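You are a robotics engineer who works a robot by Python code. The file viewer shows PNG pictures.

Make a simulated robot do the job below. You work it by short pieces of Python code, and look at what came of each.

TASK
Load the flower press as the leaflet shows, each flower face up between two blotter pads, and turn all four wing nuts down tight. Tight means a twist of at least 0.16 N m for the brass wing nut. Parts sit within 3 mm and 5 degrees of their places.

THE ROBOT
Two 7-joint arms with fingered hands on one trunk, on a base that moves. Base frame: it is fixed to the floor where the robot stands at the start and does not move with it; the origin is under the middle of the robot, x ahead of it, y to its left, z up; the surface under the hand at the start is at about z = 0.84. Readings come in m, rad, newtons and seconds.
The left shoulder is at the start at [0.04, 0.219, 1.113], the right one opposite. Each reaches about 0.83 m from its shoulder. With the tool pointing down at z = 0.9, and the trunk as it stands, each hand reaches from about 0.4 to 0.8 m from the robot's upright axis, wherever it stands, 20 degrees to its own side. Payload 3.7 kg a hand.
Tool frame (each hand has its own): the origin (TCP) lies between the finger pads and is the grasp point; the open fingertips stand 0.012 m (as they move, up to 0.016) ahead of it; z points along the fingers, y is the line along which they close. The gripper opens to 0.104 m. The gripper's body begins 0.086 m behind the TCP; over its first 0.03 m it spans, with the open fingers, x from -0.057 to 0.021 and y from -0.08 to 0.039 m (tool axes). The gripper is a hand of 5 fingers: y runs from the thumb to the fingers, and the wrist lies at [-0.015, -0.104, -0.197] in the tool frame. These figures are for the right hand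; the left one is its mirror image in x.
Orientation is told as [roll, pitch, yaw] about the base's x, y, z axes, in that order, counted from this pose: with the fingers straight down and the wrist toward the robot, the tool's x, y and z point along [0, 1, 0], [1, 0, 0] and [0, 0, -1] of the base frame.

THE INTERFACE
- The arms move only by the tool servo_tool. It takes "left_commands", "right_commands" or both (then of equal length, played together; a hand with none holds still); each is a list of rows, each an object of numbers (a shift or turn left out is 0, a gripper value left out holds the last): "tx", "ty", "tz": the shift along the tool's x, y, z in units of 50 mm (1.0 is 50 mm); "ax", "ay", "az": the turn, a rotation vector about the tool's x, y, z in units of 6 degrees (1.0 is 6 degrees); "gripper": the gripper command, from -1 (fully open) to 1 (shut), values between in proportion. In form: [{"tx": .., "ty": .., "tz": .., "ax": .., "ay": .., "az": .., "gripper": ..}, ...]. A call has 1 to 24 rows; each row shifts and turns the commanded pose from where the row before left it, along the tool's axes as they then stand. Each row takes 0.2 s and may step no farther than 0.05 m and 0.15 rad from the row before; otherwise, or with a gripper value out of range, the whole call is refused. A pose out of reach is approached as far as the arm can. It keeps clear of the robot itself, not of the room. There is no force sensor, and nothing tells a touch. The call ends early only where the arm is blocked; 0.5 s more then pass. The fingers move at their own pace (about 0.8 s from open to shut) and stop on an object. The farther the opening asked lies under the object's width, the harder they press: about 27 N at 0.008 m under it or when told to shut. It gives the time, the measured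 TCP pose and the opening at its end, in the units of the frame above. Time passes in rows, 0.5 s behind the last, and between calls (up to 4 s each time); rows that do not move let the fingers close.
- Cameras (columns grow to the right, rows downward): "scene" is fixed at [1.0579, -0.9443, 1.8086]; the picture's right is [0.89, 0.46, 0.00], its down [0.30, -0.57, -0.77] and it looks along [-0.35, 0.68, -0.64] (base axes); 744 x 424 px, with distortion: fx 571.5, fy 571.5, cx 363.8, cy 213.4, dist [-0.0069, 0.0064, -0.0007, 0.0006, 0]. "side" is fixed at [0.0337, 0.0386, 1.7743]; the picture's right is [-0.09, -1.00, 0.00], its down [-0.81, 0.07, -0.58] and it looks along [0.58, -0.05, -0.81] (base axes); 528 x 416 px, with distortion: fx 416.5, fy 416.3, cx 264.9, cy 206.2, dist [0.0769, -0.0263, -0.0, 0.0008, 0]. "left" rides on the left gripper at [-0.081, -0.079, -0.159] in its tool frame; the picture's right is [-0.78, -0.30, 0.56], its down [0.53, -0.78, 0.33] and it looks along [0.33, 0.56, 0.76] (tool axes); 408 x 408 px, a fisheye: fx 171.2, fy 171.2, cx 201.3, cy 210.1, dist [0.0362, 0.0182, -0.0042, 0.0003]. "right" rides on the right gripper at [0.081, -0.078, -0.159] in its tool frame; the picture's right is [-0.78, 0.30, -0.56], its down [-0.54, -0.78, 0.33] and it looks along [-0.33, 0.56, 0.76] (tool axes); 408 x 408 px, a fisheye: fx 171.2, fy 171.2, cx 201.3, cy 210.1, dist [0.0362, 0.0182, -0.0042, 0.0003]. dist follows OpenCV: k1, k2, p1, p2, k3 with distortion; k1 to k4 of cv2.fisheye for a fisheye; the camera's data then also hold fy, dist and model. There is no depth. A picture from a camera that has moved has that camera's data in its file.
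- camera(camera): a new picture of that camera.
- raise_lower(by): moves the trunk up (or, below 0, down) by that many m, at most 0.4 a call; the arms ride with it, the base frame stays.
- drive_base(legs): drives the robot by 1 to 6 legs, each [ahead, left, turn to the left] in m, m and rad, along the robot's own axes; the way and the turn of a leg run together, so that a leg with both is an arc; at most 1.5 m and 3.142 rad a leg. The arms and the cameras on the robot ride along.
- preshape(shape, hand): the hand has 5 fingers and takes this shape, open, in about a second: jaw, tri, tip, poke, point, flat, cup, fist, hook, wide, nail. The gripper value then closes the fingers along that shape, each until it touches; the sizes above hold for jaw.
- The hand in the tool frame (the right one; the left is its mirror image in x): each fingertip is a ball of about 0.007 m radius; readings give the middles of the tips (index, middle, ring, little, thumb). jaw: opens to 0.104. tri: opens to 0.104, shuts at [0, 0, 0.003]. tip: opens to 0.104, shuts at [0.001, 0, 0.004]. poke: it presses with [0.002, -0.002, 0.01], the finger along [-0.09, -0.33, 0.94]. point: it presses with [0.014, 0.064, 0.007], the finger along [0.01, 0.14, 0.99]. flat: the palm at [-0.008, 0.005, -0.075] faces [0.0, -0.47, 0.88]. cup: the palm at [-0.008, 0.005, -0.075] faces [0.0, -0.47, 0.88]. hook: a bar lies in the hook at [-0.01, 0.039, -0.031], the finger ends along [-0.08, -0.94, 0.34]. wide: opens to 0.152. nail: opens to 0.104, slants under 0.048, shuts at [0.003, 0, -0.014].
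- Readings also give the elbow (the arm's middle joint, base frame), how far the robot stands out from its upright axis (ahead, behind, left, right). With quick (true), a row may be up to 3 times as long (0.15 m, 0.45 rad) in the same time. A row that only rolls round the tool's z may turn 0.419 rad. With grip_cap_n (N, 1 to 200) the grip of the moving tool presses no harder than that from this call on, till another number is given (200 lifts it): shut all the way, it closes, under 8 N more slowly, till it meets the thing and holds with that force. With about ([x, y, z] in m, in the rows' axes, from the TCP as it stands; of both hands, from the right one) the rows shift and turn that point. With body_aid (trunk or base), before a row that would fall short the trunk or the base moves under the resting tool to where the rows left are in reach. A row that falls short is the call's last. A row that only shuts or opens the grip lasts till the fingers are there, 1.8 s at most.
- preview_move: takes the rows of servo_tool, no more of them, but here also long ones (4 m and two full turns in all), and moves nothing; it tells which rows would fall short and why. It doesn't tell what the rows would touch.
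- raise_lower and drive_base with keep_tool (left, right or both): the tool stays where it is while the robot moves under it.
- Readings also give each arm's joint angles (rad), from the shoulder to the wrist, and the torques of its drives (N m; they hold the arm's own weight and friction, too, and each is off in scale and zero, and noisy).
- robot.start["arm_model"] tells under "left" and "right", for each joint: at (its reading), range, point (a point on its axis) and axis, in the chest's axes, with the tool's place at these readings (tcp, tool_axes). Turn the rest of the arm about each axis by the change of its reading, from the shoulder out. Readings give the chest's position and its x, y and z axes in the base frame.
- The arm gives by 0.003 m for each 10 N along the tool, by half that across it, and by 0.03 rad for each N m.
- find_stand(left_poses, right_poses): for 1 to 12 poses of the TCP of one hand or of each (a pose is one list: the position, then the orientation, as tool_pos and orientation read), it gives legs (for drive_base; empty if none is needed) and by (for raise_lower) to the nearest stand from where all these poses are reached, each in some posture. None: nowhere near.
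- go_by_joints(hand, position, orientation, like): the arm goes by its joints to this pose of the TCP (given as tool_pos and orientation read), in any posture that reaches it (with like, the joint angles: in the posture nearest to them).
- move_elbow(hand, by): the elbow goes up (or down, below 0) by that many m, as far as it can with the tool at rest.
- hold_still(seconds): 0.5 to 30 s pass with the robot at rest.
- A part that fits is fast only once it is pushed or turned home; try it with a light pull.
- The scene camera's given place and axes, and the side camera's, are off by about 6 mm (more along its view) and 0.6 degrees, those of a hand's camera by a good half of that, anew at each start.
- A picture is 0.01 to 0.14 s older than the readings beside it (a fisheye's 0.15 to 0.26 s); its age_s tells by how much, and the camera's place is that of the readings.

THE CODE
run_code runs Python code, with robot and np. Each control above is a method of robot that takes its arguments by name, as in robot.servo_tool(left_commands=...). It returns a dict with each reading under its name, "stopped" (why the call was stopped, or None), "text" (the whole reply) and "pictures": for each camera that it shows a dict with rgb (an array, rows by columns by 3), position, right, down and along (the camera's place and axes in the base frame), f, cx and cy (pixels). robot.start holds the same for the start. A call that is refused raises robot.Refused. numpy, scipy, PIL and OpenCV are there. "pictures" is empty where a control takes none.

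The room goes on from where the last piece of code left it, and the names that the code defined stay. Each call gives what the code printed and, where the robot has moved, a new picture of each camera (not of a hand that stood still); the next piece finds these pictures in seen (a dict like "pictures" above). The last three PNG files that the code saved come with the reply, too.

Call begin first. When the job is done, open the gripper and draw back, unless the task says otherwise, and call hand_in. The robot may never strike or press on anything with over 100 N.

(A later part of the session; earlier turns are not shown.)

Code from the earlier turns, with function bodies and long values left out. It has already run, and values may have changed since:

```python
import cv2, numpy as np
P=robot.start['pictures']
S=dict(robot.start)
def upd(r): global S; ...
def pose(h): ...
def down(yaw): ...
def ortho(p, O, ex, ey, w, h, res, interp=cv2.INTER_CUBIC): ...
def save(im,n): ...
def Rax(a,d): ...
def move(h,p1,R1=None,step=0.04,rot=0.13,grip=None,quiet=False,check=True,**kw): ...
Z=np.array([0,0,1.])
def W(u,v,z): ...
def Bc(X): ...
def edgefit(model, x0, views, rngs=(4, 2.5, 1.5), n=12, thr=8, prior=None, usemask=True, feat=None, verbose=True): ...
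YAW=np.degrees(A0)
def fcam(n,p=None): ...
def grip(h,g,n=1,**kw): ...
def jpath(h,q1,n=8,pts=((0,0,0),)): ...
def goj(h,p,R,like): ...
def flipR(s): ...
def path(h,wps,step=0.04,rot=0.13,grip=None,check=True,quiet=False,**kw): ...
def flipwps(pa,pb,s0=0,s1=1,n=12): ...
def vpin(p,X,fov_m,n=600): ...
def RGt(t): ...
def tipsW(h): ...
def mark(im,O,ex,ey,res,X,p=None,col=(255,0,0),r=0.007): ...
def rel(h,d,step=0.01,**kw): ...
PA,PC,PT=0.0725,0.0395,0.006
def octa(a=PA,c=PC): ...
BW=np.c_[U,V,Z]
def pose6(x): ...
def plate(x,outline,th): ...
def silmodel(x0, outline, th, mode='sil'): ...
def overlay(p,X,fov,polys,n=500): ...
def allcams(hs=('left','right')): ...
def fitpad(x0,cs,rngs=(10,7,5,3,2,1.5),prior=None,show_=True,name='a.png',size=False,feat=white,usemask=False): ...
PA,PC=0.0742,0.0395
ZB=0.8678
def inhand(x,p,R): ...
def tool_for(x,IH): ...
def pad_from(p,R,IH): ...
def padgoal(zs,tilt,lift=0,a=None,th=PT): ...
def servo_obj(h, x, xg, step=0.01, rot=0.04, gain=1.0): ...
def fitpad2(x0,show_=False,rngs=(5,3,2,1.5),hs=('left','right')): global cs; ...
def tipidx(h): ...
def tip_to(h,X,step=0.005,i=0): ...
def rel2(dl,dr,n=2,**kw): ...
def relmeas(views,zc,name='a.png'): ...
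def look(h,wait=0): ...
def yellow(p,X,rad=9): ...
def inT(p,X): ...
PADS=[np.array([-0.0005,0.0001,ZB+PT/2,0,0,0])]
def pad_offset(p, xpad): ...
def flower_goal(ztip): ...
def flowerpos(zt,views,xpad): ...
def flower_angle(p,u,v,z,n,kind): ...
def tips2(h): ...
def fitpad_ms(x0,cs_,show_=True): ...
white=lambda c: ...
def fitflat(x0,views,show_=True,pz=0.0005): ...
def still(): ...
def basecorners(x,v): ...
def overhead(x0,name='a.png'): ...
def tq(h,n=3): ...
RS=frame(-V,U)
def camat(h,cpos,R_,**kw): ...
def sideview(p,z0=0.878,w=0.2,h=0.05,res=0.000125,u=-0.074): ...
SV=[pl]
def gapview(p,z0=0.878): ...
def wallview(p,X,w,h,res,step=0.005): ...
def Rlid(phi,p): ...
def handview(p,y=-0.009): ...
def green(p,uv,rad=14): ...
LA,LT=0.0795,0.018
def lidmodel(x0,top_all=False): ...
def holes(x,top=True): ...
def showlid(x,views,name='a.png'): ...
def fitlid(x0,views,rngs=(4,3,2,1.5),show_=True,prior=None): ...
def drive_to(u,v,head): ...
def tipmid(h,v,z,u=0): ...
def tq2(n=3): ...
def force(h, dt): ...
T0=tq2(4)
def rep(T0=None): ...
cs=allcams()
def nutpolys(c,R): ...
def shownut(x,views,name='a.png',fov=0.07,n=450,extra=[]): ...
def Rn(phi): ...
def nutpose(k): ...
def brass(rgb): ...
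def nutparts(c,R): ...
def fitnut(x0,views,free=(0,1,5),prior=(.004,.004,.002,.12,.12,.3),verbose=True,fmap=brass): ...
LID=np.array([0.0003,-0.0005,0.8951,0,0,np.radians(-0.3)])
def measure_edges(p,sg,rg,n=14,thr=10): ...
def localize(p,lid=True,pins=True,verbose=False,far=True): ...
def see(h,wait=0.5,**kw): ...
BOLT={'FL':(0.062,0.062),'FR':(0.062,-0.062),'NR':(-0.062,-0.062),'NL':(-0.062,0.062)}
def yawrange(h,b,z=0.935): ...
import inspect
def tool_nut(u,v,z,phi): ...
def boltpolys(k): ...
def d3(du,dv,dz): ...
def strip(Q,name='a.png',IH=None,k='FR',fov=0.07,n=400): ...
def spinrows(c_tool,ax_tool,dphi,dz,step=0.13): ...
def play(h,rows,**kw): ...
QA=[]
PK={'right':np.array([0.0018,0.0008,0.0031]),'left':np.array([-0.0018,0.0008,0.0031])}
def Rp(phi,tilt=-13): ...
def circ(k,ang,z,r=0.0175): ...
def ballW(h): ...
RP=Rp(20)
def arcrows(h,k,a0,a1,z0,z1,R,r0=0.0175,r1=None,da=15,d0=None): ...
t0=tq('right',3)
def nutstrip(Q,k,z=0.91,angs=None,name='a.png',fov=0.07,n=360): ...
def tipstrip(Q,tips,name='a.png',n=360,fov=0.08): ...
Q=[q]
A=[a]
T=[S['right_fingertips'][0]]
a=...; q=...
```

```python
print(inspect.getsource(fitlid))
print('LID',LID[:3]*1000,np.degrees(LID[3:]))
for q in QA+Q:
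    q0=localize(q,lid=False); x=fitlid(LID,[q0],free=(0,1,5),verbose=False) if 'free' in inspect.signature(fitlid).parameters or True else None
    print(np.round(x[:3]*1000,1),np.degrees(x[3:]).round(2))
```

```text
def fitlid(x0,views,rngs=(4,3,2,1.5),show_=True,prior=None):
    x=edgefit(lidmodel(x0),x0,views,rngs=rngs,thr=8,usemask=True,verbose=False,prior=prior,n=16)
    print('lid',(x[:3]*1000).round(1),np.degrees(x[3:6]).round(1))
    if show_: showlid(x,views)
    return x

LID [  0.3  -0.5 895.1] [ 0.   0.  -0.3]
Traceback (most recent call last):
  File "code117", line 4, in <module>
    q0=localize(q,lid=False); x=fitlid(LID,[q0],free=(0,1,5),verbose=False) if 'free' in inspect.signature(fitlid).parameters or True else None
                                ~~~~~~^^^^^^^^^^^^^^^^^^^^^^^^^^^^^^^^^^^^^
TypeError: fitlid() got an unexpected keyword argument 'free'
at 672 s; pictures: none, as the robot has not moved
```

```python
QA0=[localize(q,lid=False) for q in QA]; Q0=[localize(q,lid=False) for q in Q]
x=fitlid(LID,QA0,show_=False)
pr=(.005,.005,.0005,.003,.003,.05)
for q in QA0+Q0: fitlid(LID,[q],show_=False,prior=pr)
showlid(LID,[QA0[1],Q0[0],Q0[-1]])
```

```text
lid [  0.9  -0.1 895. ] [ 0.3 -0.   0.1]
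lid [  0.1  -0.2 894.5] [-0.1  0.1  0.1]
lid [  1.   -0.2 895.1] [ 0.  -0.   0.1]
lid [  1.    3.8 894.5] [-1.8 -0.   0. ]
lid [  0.8   0.3 895.2] [0.1 0.1 0.1]
lid [  2.1   0.3 895. ] [0.4 0.4 0.2]
lid [  2.1   0.4 895.1] [0.2 0.5 0.1]
lid [  2.6   0.5 895.4] [0.1 0.7 0.2]
lid [  2.6   0.7 895.2] [0.3 0.7 0.3]
at 672 s; pictures: a.png
```

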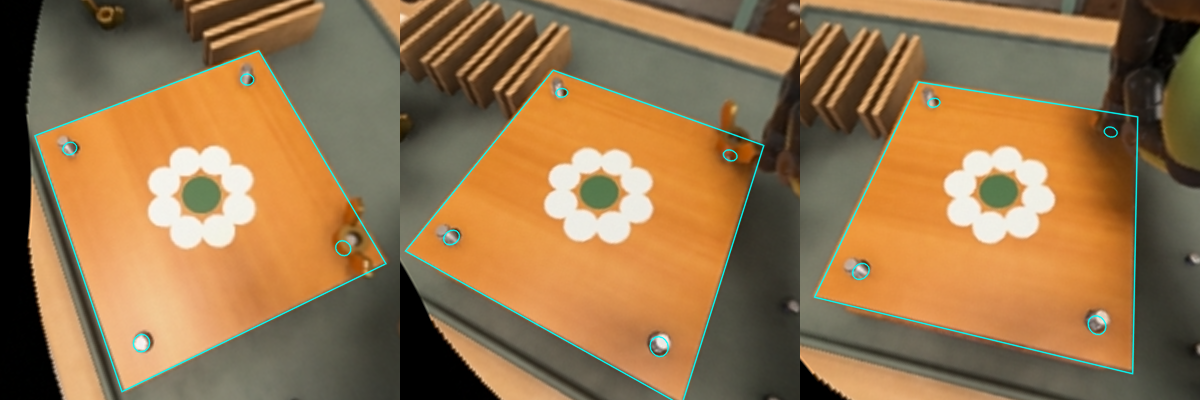

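```python
def findpics(o,path,dep=0):
    if isinstance(o,dict):
        if 'rgb' in o and hasattr(o['rgb'],'shape'):
            if o['rgb'].shape[1]!=408: print(path,o['rgb'].shape)
        elif dep<2:
            for k,v in list(o.items()): findpics(v,path+'[%r]'%(k,),dep+1)
    elif isinstance(o,(list,tuple)) and dep<2 and len(o)<60:
        for i,v in enumerate(o): findpics(v,path+'[%d]'%i,dep+1)
for k,v in list(globals().items()):
    if not k.startswith('_'): findpics(v,k)
FS=[fcam('side'),fcam('scene')]
for p in FS: fitlid(LID,[p],show_=False,prior=(.005,.005,.0002,.002,.002,.05))
showlid(LID,FS)
```

```text
seen['scene'] (424, 744, 3)
seen['side'] (416, 528, 3)
P['scene'] (424, 744, 3)
P['side'] (416, 528, 3)
S['pictures']['scene'] (424, 744, 3)
S['pictures']['side'] (416, 528, 3)
sc (424, 744, 3)
sd (416, 528, 3)
FIX['side'] (416, 528, 3)
FIX['scene'] (424, 744, 3)
cs[2] (416, 528, 3)
cs[3] (424, 744, 3)
lid [  0.7   0.5 895.2] [ 0.  -0.4  0.2]
lid [  1.3   1.3 895.1] [1.  0.  0.4]
at 672 s; pictures: a.png
```

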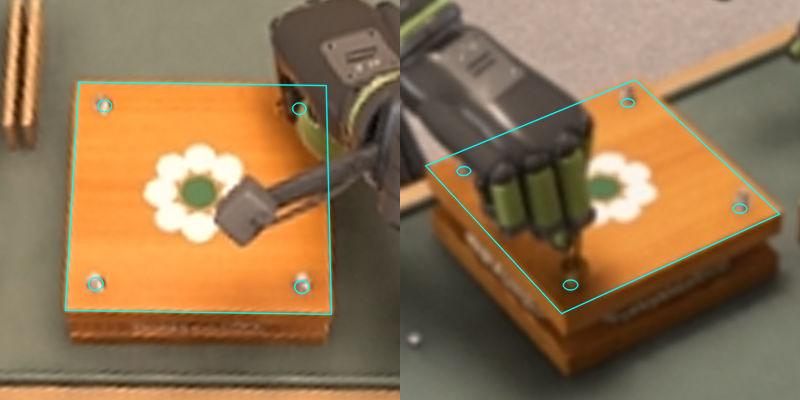

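```python
old=[fcam('side',P['side']),cs[2],FS[0]]
fitlid(LID,[cs[2]],show_=False,prior=(.005,.005,.0002,.002,.002,.05));fitlid(LID,[cs[3]],show_=False,prior=(.005,.005,.0002,.002,.002,.05))
sq=lambda z:np.array([W(a*.08,b*.08,z) for a,b in[(1,1),(1,-1),(-1,-1),(-1,1)]])
save(np.hstack([overlay(p,W(0,0,0.88),0.24,[(sq(0.85)[2:],(0,255,255))],600) for p in old]),'a.png')
```

```text
lid [  0.4  -0.5 895.2] [ 0.  -0.6 -0.4]
lid [  0.7   0.3 895.2] [ 1.3  0.1 -0.4]
at 672 s; pictures: a.png
```

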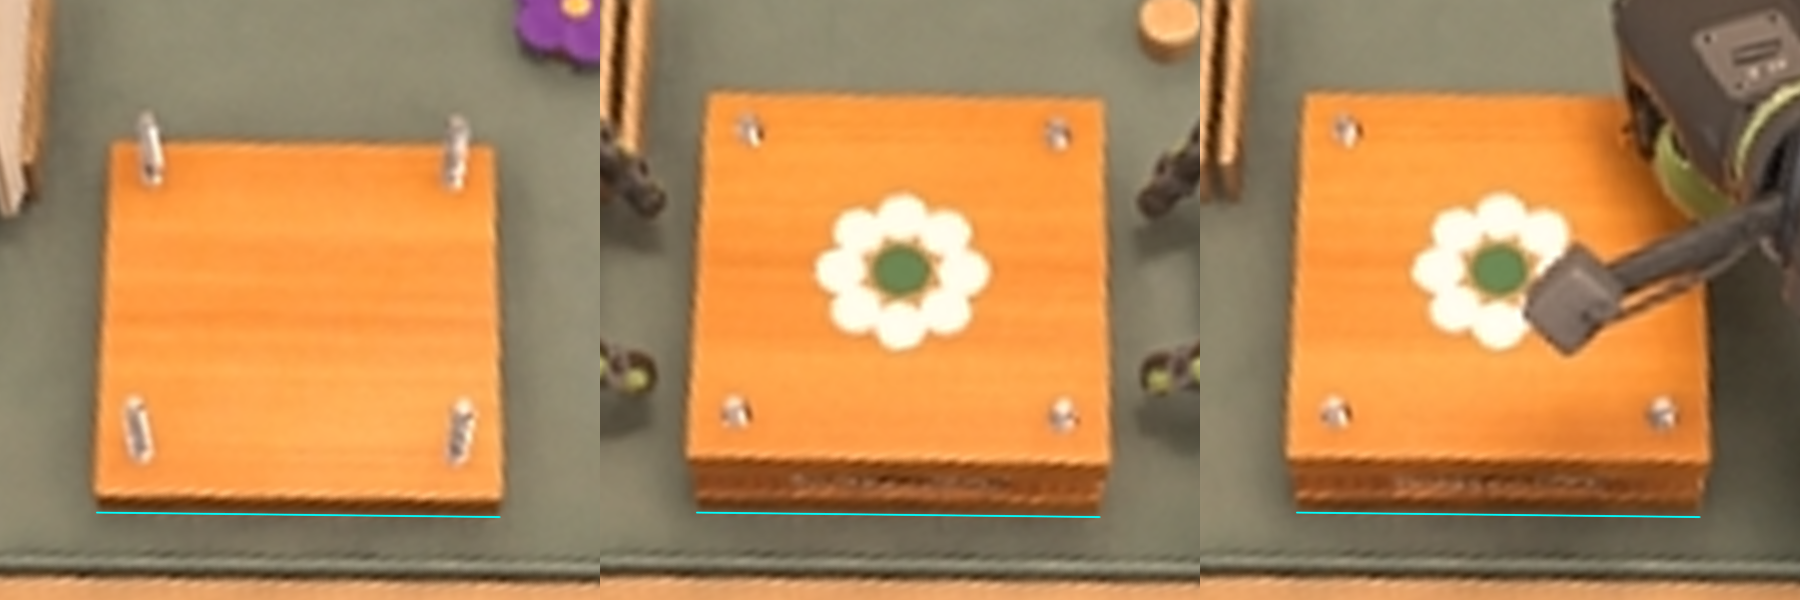

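```python
play('right',arcrows('right','FR',a,a+20,.9245,.9245,RP,r0=0.0165))
rel('right',d3(0,0,30),step=0.01)
move('right',W(0.075,-0.10,0.965),Rp(45))
upd(robot.preshape(shape='poke',hand='left')); grip('left',-1,1,grip_cap_n=200); grip('right',-1,1,grip_cap_n=200)
RH={'left':Rp(-50,-19),'right':Rp(50,-19)}
move('left',W(0,0.03,0.96)-RH['left']@PK['left'],RH['left'])
ql=see('left',0.5); q=see('right',0); print(S['left_fingertips'])
FS=[fcam('side'),fcam('scene')]
x=fitlid(LID,[localize(ql,lid=False),localize(q,lid=False),FS[0]],prior=(.005,.005,.0005,.003,.003,.05))
```

```text
right pos [ 0.4898 -0.2368  0.9653] ori [-0.002 -0.228  0.436] open 0.0 q [1.539, 0.836, -1.477, 1.789, 1.382, -0.785, 0.232] t 675.0
left pos [ 0.4645 -0.0873  0.9636] ori [ 0.004 -0.329 -1.224] open 0.0 q [1.251, 0.778, -1.182, 2.093, 1.045, -0.92, 0.475] t 679.6
[[-0.0014, 0.0015, 0.0031], [0.0092, -0.0037, -0.0479], [0.0249, -0.0078, -0.0552], [0.037, -0.0094, -0.0615], [-0.0065, -0.003, -0.0406]]
lid [  0.8   0.4 895.3] [ 0.5 -0.2  0.1]
at 680 s; pictures: scene, right, left, side, a.png
```

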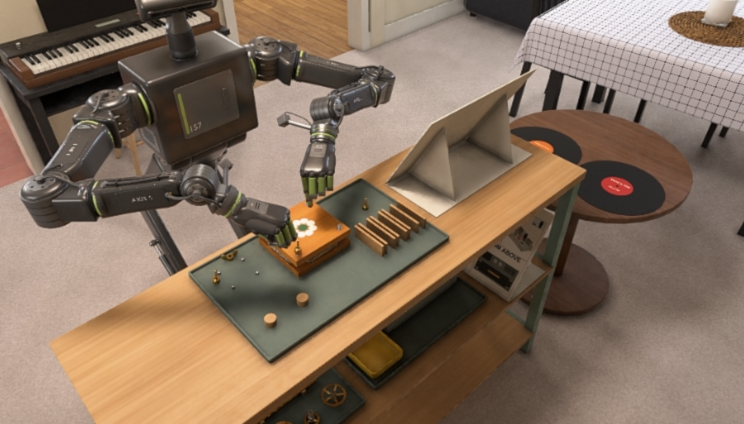

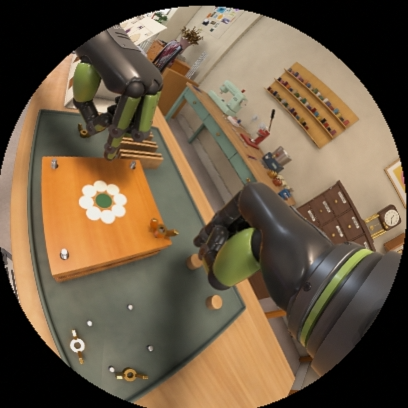

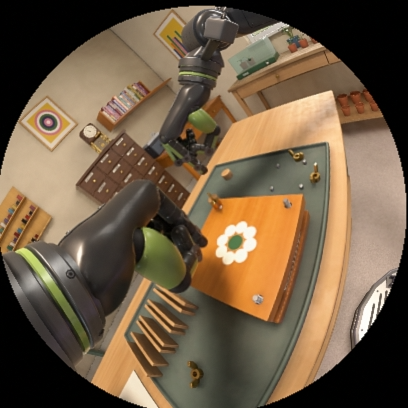

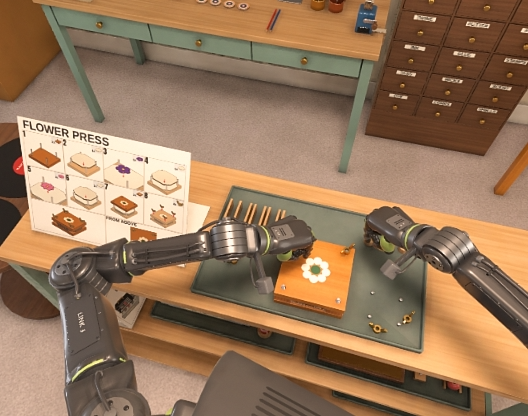

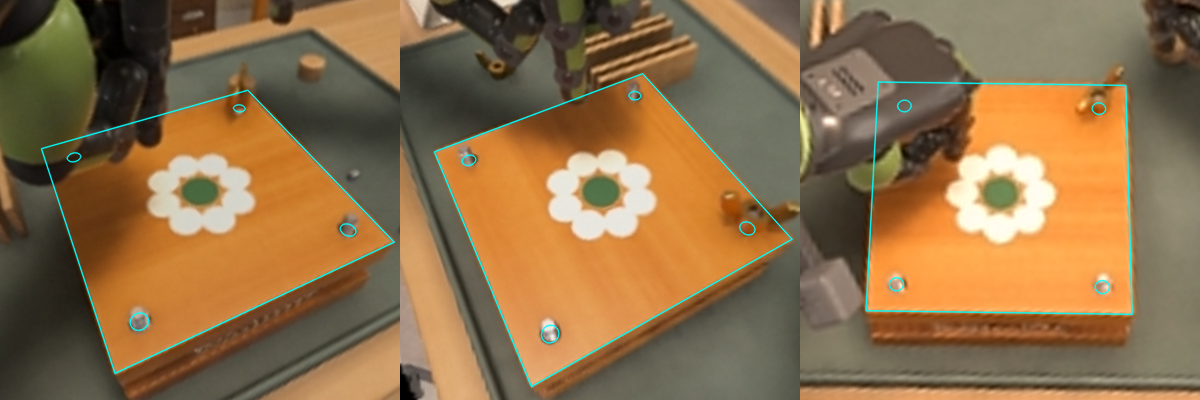

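```python
LID0=LID.copy(); BOLT0={k:tuple(v) for k,v in BOLT.items()}
def setpress(du,dv,dy):
    global LID,BOLT,PRESS
    PRESS=np.array([du,dv,dy]); c,s=np.cos(np.radians(dy)),np.sin(np.radians(dy)); M=np.array([[c,-s],[s,c]])
    LID=LID0.copy(); LID[:2]=M@LID0[:2]+np.array([du,dv])/1000; LID[5]+=np.radians(dy)
    BOLT={k:tuple(M@np.array(v)+np.array([du,dv])/1000) for k,v in BOLT0.items()}
def chkpress():
    p=fcam('side'); x=edgefit(lidmodel(LID),LID,[p],rngs=(3,2,1.5),thr=8,usemask=True,verbose=False,prior=(.005,.005,.0002,.002,.002,.05),n=16)
    d=np.array([x[0]*1000-0.4,x[1]*1000+0.5,np.degrees(x[5])+0.4]); print('press shift',d.round(1),'known',PRESS); return d
setpress(0.35,1.0,0.55)
def hold(h,Ft=10,at=(0,0)):
    R=RH[h]; c=np.array([LID[0]+at[0],LID[1]+at[1]])
    move(h,W(*c,0.935)-R@PK[h],R,quiet=True); see(h,0.5)
    move(h,W(*c,0.917)-R@PK[h],R,step=0.008,quiet=True); t0=tq(h,3); T0[h]=t0
    see(h,0); b=ballW(h); rel(h,d3((c[0]-b[0])*1000,(c[1]-b[1])*1000,(0.913-b[2])*1000),step=0.002)
    for i in range(14):
        rel(h,d3(0,0,-1.0),step=0.001); F=force(h,tq(h,1)-t0)
        print((ballW(h)*1000).round(1),F.round(1),S[h+'_fingertips'][0])
        if F[2]<-Ft: break
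T0={}
hold('left',9)
chkpress()
```

```text
[  0.7  -1.6 910.6] [ 0.4  0.2 -2.8] [-0.0014, 0.0015, 0.0031]
[ -0.6   0.3 909.9] [-0.4  1.  -3.1] [-0.0015, 0.0003, 0.0038]
[ -0.2  -0.2 909.6] [-0.7 -1.  -6. ] [-0.0015, -0.0009, 0.0032]
[ -0.3  -1.7 910.6] [-0.8  1.4 -5.6] [-0.0027, 0.0003, 0.0028]
[ -0.4  -0.3 910.5] [ 1.5 -2.5 -9.4] [-0.0015, 0.0008, 0.0028]
press shift [1.2 0.6 0.9] known [0.35 1.   0.55]
at 691 s; pictures: scene, left, side
```

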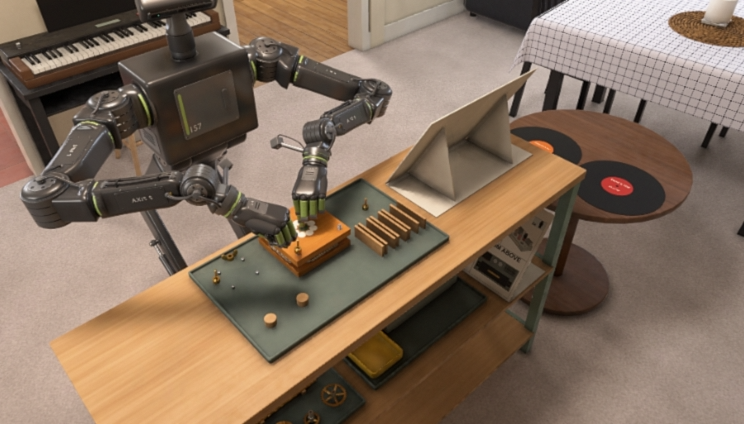

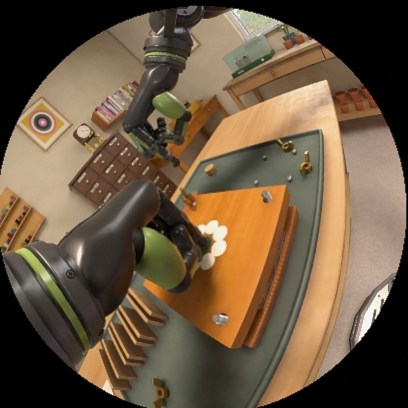

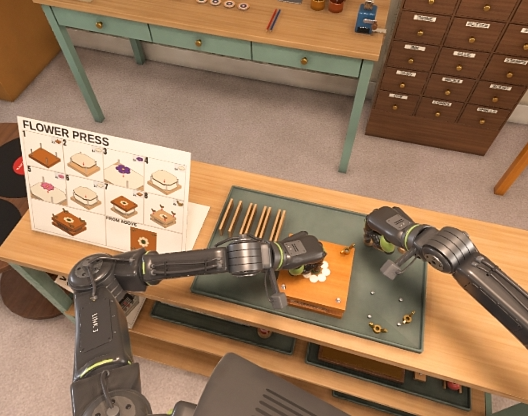

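```python
RP=Rp(45)
def enter(h,k,a,z,R,r=0.0175):
    move(h,circ(k,a,0.955,r)-R@PK[h],R,quiet=True); see(h,0.5)
    move(h,circ(k,a,z+0.012,r)-R@PK[h],R,step=0.01,quiet=True); q=see(h,0.5)
    move(h,circ(k,a,z,r)-R@PK[h],R,step=0.006,quiet=True); q2=see(h,0.5)
    print('ball err',((ballW(h)-Bc(circ(k,a,z,r)))*1000).round(1)); return q,q2
def vview(q,k,w=0.06,z0=0.895,z1=0.94,res=0.00015,lines=(0.904,0.91,0.92,0.93)):
    X=W(*BOLT[k],(z0+z1)/2); d=X-q['position']; d[2]=0; d/=np.linalg.norm(d); ex=np.cross(d,Z)
    im=ortho(q,X,ex,Z,w,z1-z0,res).copy()
    for z in lines:
        y=int(round((z1-z)/res)); im[y,::6]=(0,255,255)
    return im
q1,q2=enter('right','FR',40,0.9235,RP); a=40
play('right',arcrows('right','FR',a,-50,.9235,.9235,RP)); a=-50
Q=[see('right',0.5)]; QL=[look('left')]; print(((ballW('right')-Bc(circ('FR',a,.9235)))*1000).round(1),S['right_fingertips'][0]); tA=tq('right',2)
play('right',arcrows('right','FR',a,a-360,.9235,.9225,RP)); a-=360
Q.append(see('right',0.5)); QL.append(look('left')); print(((ballW('right')-Bc(circ('FR',a,.9225)))*1000).round(1),S['right_fingertips'][0],force('right',tq('right',2)-tA))
save(np.vstack([np.hstack([vview(q,'FR') for q in [q2]+Q]),np.hstack([vview(q,'FR') for q in [QL[0]]+QL])]),'a.png')
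```

```text
ball err [0.6 0.3 0.6]
[ 0.  -2.2  2.3] [0.0021, -0.0005, 0.0023]
[-1.9 -2.1  0.6] [0.0029, -0.0004, 0.003] [ 2.1277  2.0005 -1.1879]
at 706 s; pictures: scene, right, side, a.png
```

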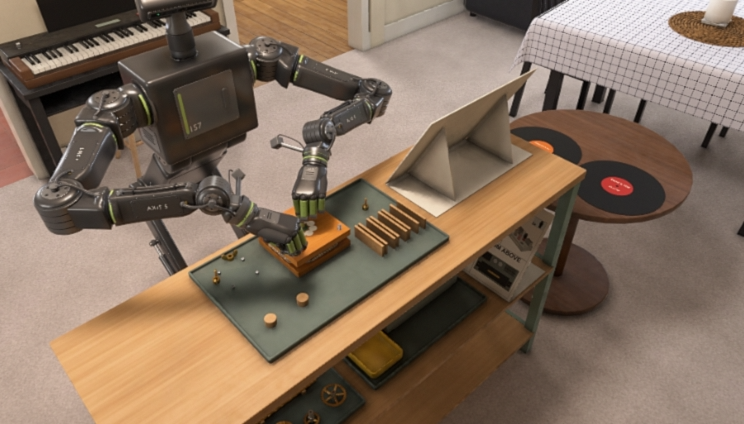

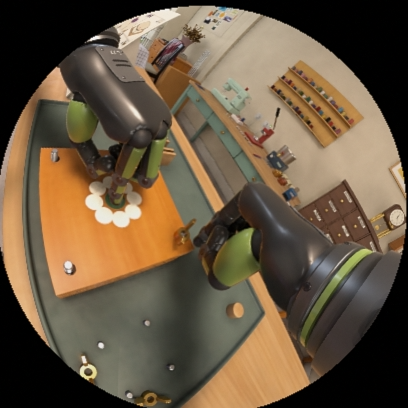

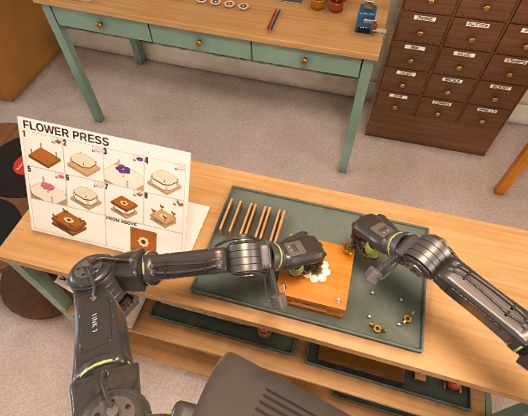

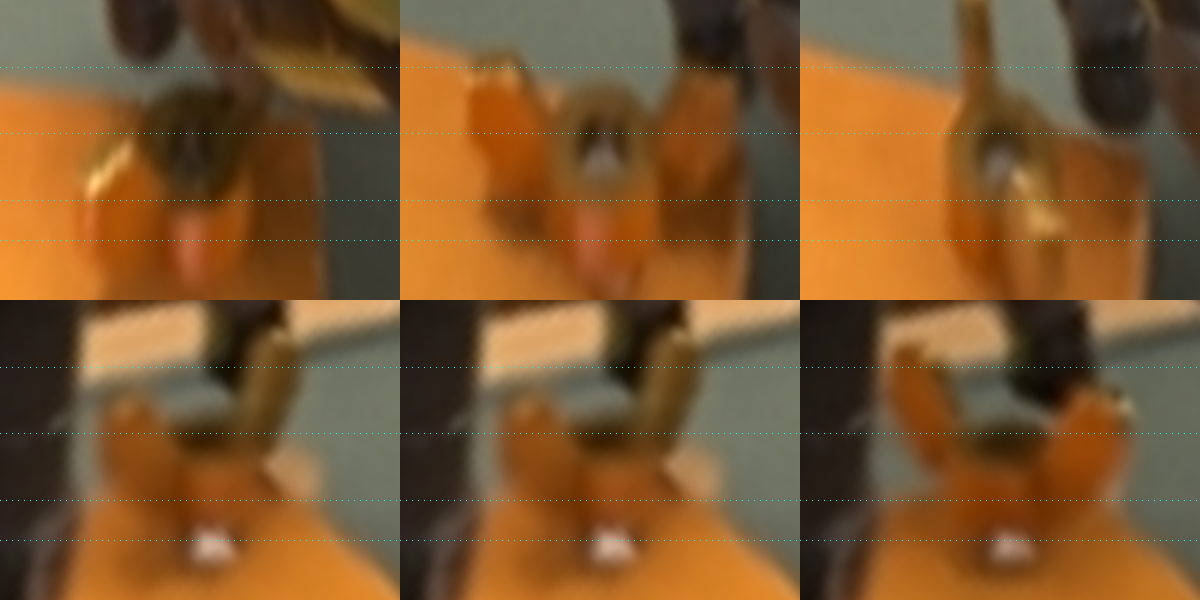

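```python
print(S['text'][:300])
def cpt(k,a,z,R,r=0.016,oy=0.002):
    y=R[:,1].copy(); y[2]=0; y/=np.linalg.norm(y); return circ(k,a,z,r)+oy*y
CUR={}
def goto_rel(h,P_,R):
    # relative rows through points P_ (commanded ball places), from CUR[h]
    rows=[]
    for p in P_:
        t=R.T@(p-CUR[h])/0.05; rows.append(dict(tx=float(t[0]),ty=float(t[1]),tz=float(t[2]))); CUR[h]=p
    return play(h,rows)
def arc(h,k,a0,a1,z0,z1,R,da=15,**kw):
    n=max(1,int(np.ceil(abs(a1-a0)/da-1e-6))); return goto_rel(h,[cpt(k,a0+(a1-a0)*i/n,z0+(z1-z0)*i/n,R,**kw) for i in range(1,n+1)],R)
def polar(h,k):
    b=ballW(h); d=b[:2]-BOLT[k]; return round(float(np.degrees(np.arctan2(d[1],d[0])))%360),round(float(np.linalg.norm(d)*1000),1),round(float(b[2]*1000),1)
CUR['right']=circ('FR',a,.9225); a=a%360
t0=tq('right',2); Q=[]; QL=[]
for i in range(8):
    arc('right','FR',a,a-45,.9225,.9225,RP); a-=45
    t1=tq('right',1); Q.append(see('right',0)); QL.append(look('left'))
    print(a%360,polar('right','FR'),force('right',t1-t0).round(1),S['right_fingertips'][0])
save(np.vstack([np.hstack([vview(q,'FR',res=0.00025,z0=0.89,z1=0.945) for q in QQ]) for QQ in(Q,QL)]),'a.png')
```

```text
t: 705.7
left_tool_pos: [0.4522, -0.1127, 0.9123]
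left_orientation: [-0.001, -0.337, -1.229]
left_opening: 0.0
left_shape: poke
left_fingertips: [[-0.0018, 0.0032, 0.0041], [0.0092, -0.0037, -0.0479], [0.0249, -0.0078, -0.0552], [0.037, -0.0094, -0.0615], [-0.0063, -0.0041, -0.0412]]
left_joint angl
265 (267, 16.8, 922.0) [ 0.6  0.5 -0.3] [0.0029, -0.0004, 0.003]
220 (226, 17.0, 924.3) [-2.1  1.6 -1.2] [0.0023, 0.0005, 0.0028]
175 (190, 15.7, 925.0) [-1.9  6.1 -2.9] [0.0023, -0.0016, 0.0015]
130 (137, 14.9, 924.0) [ 3.8  3.2 -0.4] [0.0019, -0.0005, 0.0025]
85 (77, 20.8, 923.3) [ 0.2 -2.3  0.4] [0.0025, 0.0028, 0.0043]
40 (49, 13.5, 923.9) [ 0.5 -3.6  0.7] [0.0025, -0.0046, 0.0011]
355 (345, 12.0, 925.3) [-2.3 -2.7  0.9] [0.0052, -0.0055, -0.0001]
310 (291, 18.4, 924.3) [-0.1 -0.   0.4] [0.0031, -0.0053, 0.0011]
at 721 s; pictures: scene, side, a.png
```

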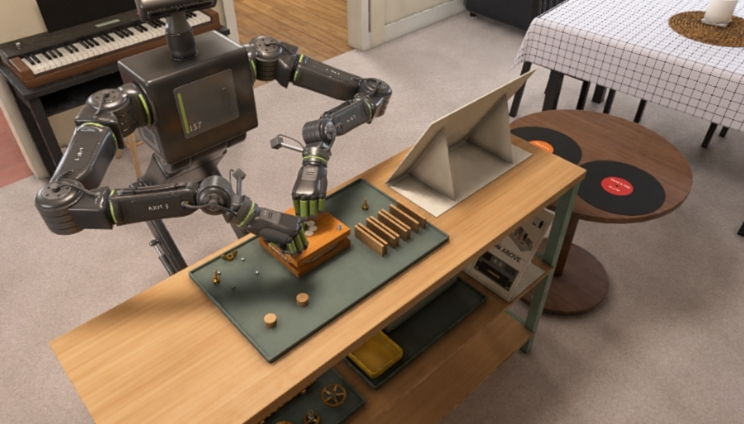

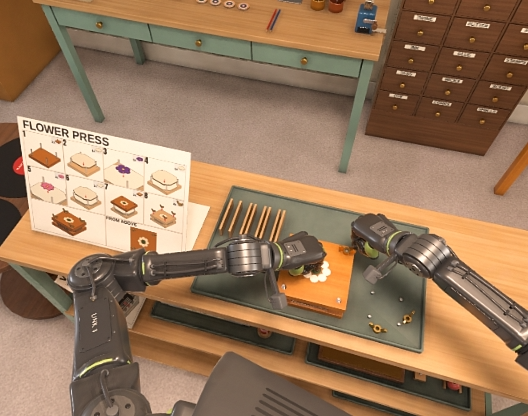

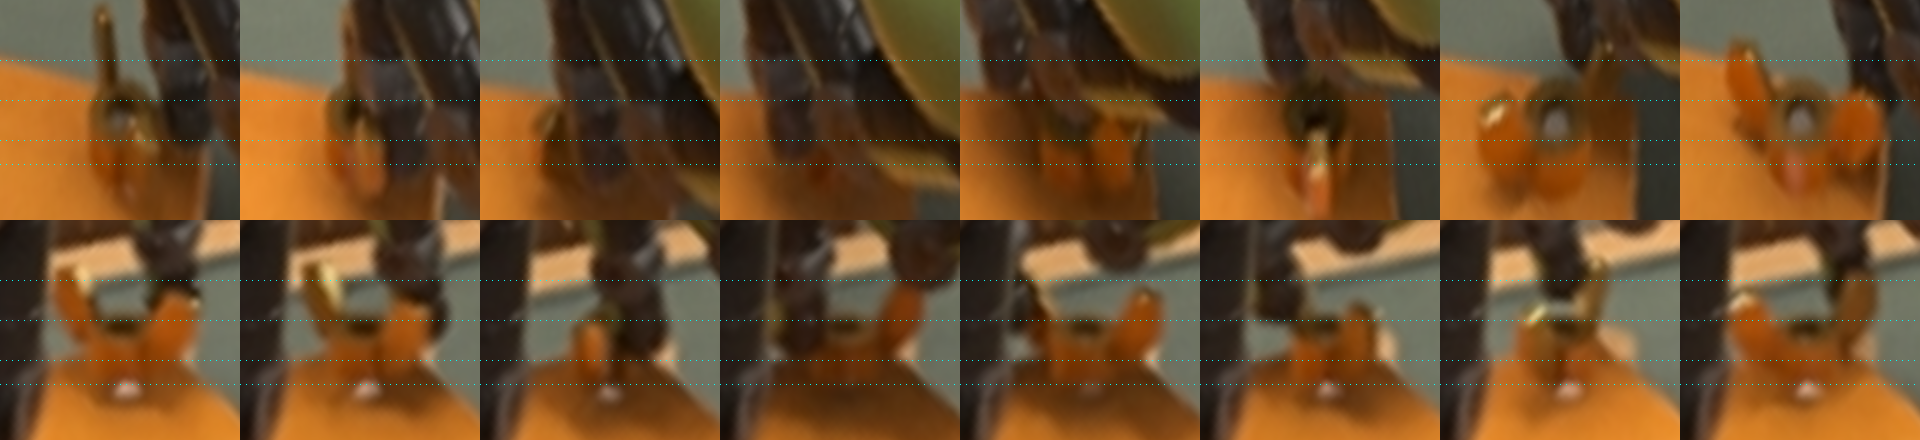

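```python
a=310; z=.9225
Q=[Q[-1]]; QL=[QL[-1]]
for i in range(2):
    arc('right','FR',a,a-360,z,z-0.001,RP,r=0.0165); z-=0.001
    t1=tq('right',1); Q.append(see('right',0)); QL.append(look('left'))
    print(a%360,polar('right','FR'),force('right',t1-t0).round(1),S['right_fingertips'][0])
save(np.vstack([np.hstack([vview(q,'FR',res=0.0001,z0=0.895,z1=0.94,lines=(.904,.908,.912,.916,.92,.93)) for q in QQ]) for QQ in(Q,QL)]),'a.png')
```

```text
310 (319, 18.9, 918.3) [-0.3 -0.3  0.3] [0.0021, 0.0011, 0.0033]
310 (316, 18.4, 921.6) [-2.8 -1.3  0.5] [0.0022, -0.0008, 0.0025]
at 733 s; pictures: scene, side, a.png
```

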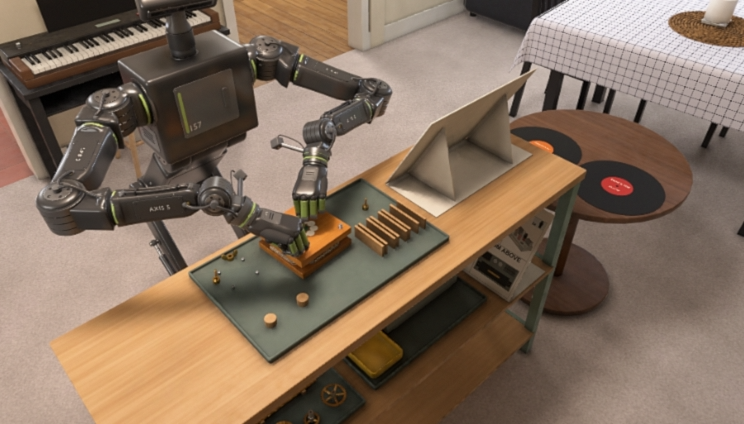

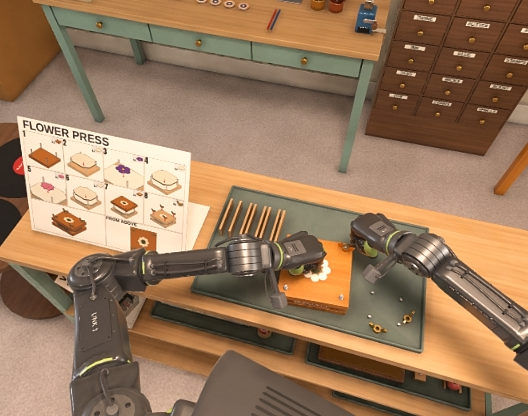

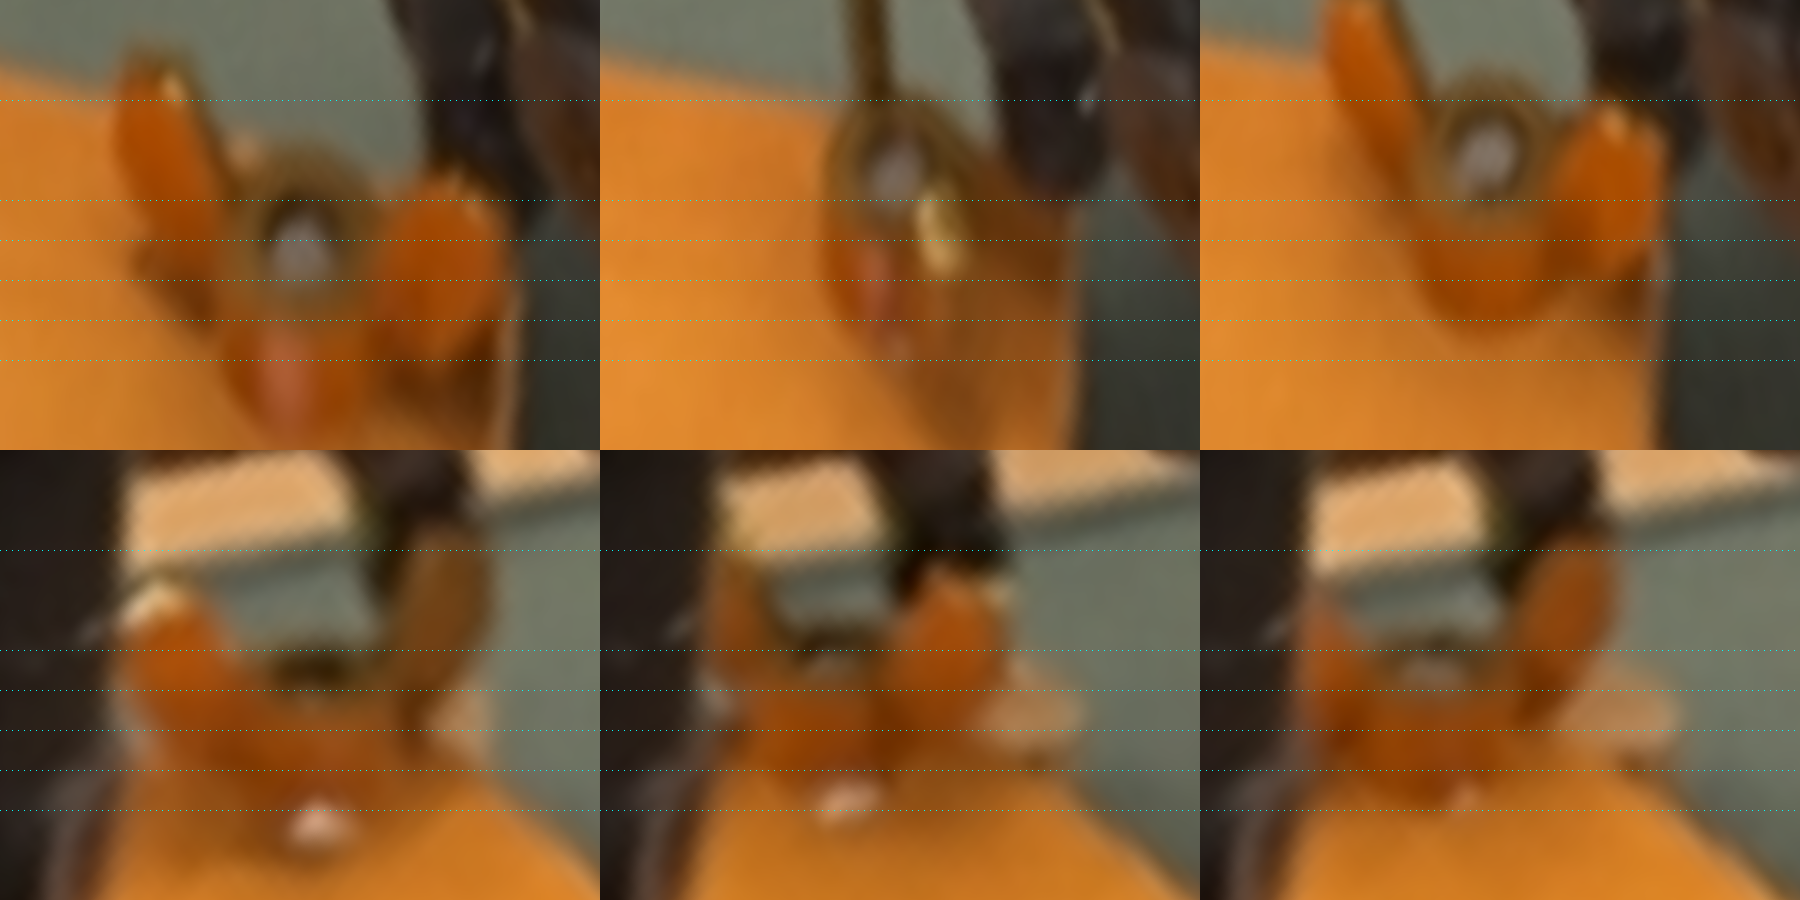

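```python
arc('right','FR',a,a+25,z,z,RP,r=0.018)
rel('right',d3(0,0,35),step=0.01)
rel('left',d3(0,0,6),step=0.002); rel('left',d3(0,0,30),step=0.01)
move('left',W(0,0.11,0.97)-RH['left']@PK['left'],RH['left'],quiet=True)
move('right',W(0.075,-0.12,0.965),Rp(45),quiet=True)
ql=see('left',0.5,lid=False); q=see('right',0,lid=False); FS=[fcam('side'),fcam('scene')]
best=None
for dy in(0,2,4,6):
    x0=LID.copy(); x0[5]=np.radians(dy); x=fitlid(x0,[ql,q,FS[0]],rngs=(6,4,3,2,1.5),show_=False,prior=(.01,.01,.0005,.003,.003,.2))
showlid(x,[ql,q]+FS)
```

```text
lid [  4.6   0.8 894.4] [ 0.  -0.2  4.6]
lid [  4.6   0.8 894.4] [ 0.  -0.2  4.6]
lid [  4.6   0.8 894.4] [ 0.  -0.2  4.6]
lid [  4.6   0.8 894.4] [ 0.  -0.1  4.6]
at 740 s; pictures: scene, right, left, side, a.png
```

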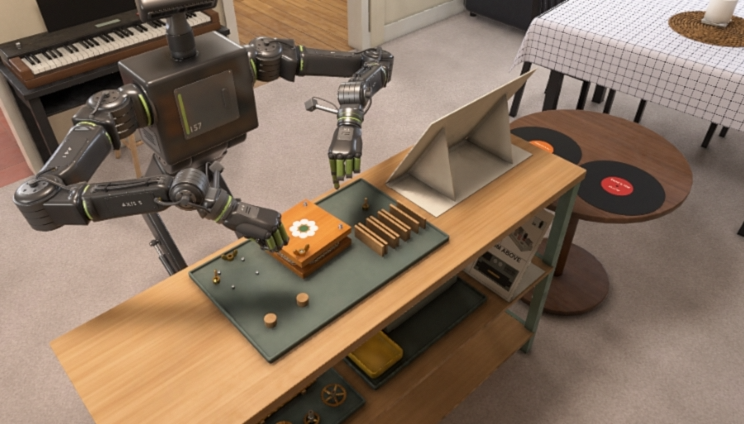

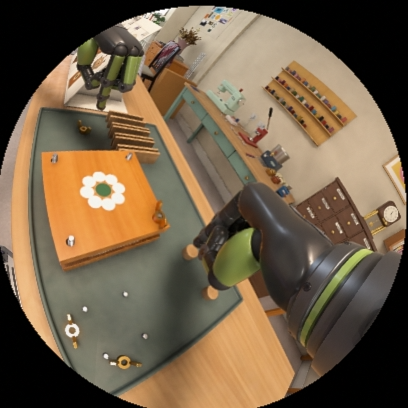

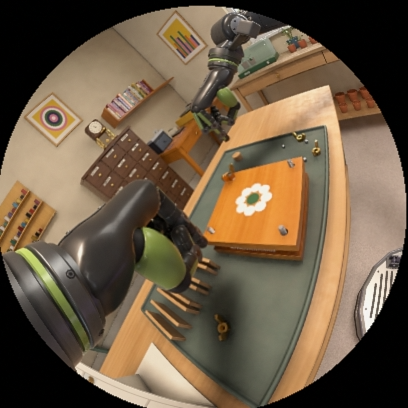

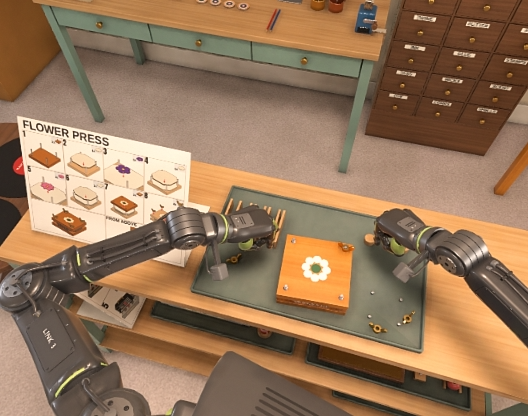

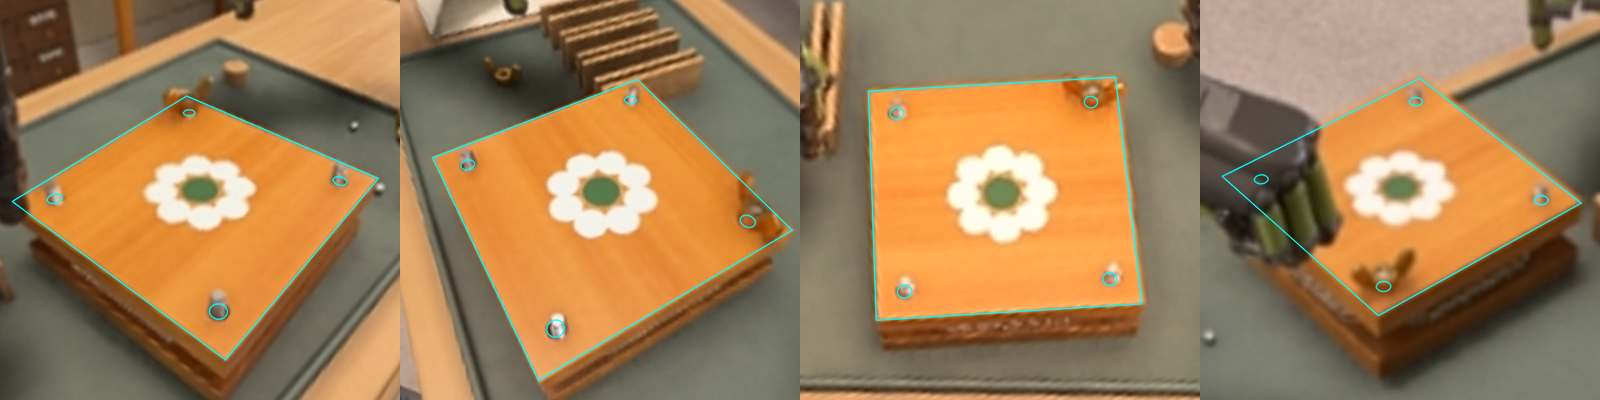

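```python
setpress(4.3,1.3,4.9)
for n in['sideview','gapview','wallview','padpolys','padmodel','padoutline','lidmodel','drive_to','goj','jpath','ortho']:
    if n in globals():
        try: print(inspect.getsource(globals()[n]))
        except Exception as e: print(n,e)
print(RS, BW.T@RS)
import types
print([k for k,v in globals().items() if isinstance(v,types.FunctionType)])
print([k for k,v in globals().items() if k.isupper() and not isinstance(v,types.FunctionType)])
```

```text
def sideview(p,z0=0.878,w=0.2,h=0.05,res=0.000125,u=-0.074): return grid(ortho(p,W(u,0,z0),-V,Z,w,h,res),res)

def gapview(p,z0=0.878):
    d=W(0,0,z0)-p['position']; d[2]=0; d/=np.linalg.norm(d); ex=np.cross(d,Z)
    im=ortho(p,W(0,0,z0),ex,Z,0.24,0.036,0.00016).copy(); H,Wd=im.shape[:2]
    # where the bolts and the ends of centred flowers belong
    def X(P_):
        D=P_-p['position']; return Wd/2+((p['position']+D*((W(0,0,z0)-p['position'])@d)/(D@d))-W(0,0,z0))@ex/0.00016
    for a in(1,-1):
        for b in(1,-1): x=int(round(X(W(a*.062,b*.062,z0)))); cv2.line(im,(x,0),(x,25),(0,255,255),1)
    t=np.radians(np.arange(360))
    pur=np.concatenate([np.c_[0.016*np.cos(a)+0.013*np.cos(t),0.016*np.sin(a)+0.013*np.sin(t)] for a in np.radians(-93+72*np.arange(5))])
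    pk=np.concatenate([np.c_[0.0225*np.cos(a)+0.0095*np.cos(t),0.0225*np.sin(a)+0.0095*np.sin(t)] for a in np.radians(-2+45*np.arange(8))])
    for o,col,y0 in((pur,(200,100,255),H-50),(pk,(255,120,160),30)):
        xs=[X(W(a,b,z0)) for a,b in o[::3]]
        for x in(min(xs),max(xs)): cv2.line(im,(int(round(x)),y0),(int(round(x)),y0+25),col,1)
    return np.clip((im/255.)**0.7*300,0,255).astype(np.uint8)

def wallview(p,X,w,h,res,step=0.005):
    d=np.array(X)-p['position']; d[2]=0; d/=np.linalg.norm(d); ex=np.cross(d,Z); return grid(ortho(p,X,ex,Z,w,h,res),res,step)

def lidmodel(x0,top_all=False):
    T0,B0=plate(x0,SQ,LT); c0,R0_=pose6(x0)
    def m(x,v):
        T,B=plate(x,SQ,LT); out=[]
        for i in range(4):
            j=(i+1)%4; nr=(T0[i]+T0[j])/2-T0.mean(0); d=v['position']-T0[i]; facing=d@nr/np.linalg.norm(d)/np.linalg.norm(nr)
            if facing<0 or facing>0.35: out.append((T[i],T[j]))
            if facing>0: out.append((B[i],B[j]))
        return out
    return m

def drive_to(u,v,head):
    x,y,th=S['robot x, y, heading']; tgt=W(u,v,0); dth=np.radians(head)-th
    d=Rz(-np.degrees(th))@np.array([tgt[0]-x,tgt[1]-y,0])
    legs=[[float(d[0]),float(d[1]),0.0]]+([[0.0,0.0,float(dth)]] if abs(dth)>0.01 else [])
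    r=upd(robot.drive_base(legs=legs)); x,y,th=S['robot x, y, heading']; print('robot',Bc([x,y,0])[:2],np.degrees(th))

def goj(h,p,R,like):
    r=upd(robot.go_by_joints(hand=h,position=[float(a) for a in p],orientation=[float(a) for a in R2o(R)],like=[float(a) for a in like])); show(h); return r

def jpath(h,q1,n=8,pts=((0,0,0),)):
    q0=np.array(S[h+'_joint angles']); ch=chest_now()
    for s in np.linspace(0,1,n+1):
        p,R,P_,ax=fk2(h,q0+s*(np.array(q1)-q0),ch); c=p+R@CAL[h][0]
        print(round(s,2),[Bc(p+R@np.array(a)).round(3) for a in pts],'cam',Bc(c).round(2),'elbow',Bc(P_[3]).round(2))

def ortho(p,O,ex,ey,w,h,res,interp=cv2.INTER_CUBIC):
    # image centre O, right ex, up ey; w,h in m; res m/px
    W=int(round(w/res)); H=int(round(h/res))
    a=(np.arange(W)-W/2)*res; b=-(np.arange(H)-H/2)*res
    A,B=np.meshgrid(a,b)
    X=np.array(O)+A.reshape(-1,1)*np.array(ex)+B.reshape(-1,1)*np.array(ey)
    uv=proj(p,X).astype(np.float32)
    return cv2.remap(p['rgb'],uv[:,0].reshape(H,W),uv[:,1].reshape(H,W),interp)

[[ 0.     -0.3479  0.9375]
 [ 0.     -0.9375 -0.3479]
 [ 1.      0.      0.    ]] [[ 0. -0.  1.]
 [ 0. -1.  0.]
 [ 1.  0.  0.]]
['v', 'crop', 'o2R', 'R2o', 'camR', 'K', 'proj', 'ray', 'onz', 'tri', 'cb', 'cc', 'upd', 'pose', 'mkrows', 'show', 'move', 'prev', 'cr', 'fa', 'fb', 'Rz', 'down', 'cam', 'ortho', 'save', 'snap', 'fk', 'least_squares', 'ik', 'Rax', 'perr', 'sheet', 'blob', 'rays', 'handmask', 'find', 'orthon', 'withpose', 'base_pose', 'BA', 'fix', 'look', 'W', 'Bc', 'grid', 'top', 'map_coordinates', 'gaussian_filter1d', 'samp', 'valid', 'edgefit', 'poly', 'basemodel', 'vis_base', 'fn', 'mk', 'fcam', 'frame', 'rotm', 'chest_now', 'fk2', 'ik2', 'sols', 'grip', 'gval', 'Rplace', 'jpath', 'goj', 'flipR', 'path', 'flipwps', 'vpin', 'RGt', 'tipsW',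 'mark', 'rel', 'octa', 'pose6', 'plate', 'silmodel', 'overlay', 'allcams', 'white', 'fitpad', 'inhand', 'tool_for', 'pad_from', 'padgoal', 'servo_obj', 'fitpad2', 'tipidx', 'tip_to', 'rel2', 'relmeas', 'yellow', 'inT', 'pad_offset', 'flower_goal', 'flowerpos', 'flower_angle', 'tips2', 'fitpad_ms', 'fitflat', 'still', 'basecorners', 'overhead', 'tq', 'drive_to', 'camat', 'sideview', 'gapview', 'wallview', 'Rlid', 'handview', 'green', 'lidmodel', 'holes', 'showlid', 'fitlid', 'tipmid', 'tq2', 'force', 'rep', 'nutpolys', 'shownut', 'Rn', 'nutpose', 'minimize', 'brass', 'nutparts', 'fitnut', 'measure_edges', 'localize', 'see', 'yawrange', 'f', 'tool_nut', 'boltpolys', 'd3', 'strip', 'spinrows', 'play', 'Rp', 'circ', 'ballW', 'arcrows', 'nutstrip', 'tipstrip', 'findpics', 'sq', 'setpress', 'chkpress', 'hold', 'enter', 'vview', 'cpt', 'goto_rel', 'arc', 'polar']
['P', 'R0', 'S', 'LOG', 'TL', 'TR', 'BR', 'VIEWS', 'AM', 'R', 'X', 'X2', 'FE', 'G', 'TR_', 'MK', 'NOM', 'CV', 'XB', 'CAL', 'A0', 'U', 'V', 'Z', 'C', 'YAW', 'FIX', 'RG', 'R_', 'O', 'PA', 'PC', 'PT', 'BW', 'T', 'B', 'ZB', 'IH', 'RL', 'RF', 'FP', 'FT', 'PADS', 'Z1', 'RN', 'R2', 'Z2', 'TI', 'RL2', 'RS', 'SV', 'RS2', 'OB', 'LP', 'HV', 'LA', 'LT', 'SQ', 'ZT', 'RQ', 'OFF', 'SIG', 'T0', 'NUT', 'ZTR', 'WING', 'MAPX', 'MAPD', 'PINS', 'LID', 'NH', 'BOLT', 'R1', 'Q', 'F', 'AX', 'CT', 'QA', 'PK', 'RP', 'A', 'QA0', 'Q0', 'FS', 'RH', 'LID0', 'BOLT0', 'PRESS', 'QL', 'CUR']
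at 740 s; pictures: none, as the robot has not moved
```

```python
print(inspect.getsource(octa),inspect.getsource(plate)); print(PA,PC,PT,ZB,LT,PADS)
print(len(SV),[ (Bc(p['position']).round(3),p['h']) for p in SV])
save(np.vstack([gapview(p) for p in SV[-4:]]),'a.png')
save(np.hstack([p['rgb'] for p in SV[-4:]]),'b.png')
```

```text
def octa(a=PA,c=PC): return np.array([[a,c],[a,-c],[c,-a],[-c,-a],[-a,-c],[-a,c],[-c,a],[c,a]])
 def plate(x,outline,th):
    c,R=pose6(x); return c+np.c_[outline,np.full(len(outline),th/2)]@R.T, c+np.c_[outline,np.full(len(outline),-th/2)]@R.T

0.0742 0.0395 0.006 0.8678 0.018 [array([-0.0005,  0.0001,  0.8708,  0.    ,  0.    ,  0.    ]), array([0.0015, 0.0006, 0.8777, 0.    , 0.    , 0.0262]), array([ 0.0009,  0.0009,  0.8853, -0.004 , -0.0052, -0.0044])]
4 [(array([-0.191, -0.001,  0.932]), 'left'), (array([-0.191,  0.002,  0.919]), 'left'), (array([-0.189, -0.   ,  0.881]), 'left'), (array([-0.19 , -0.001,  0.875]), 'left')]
at 740 s; pictures: a.png, b.png
```

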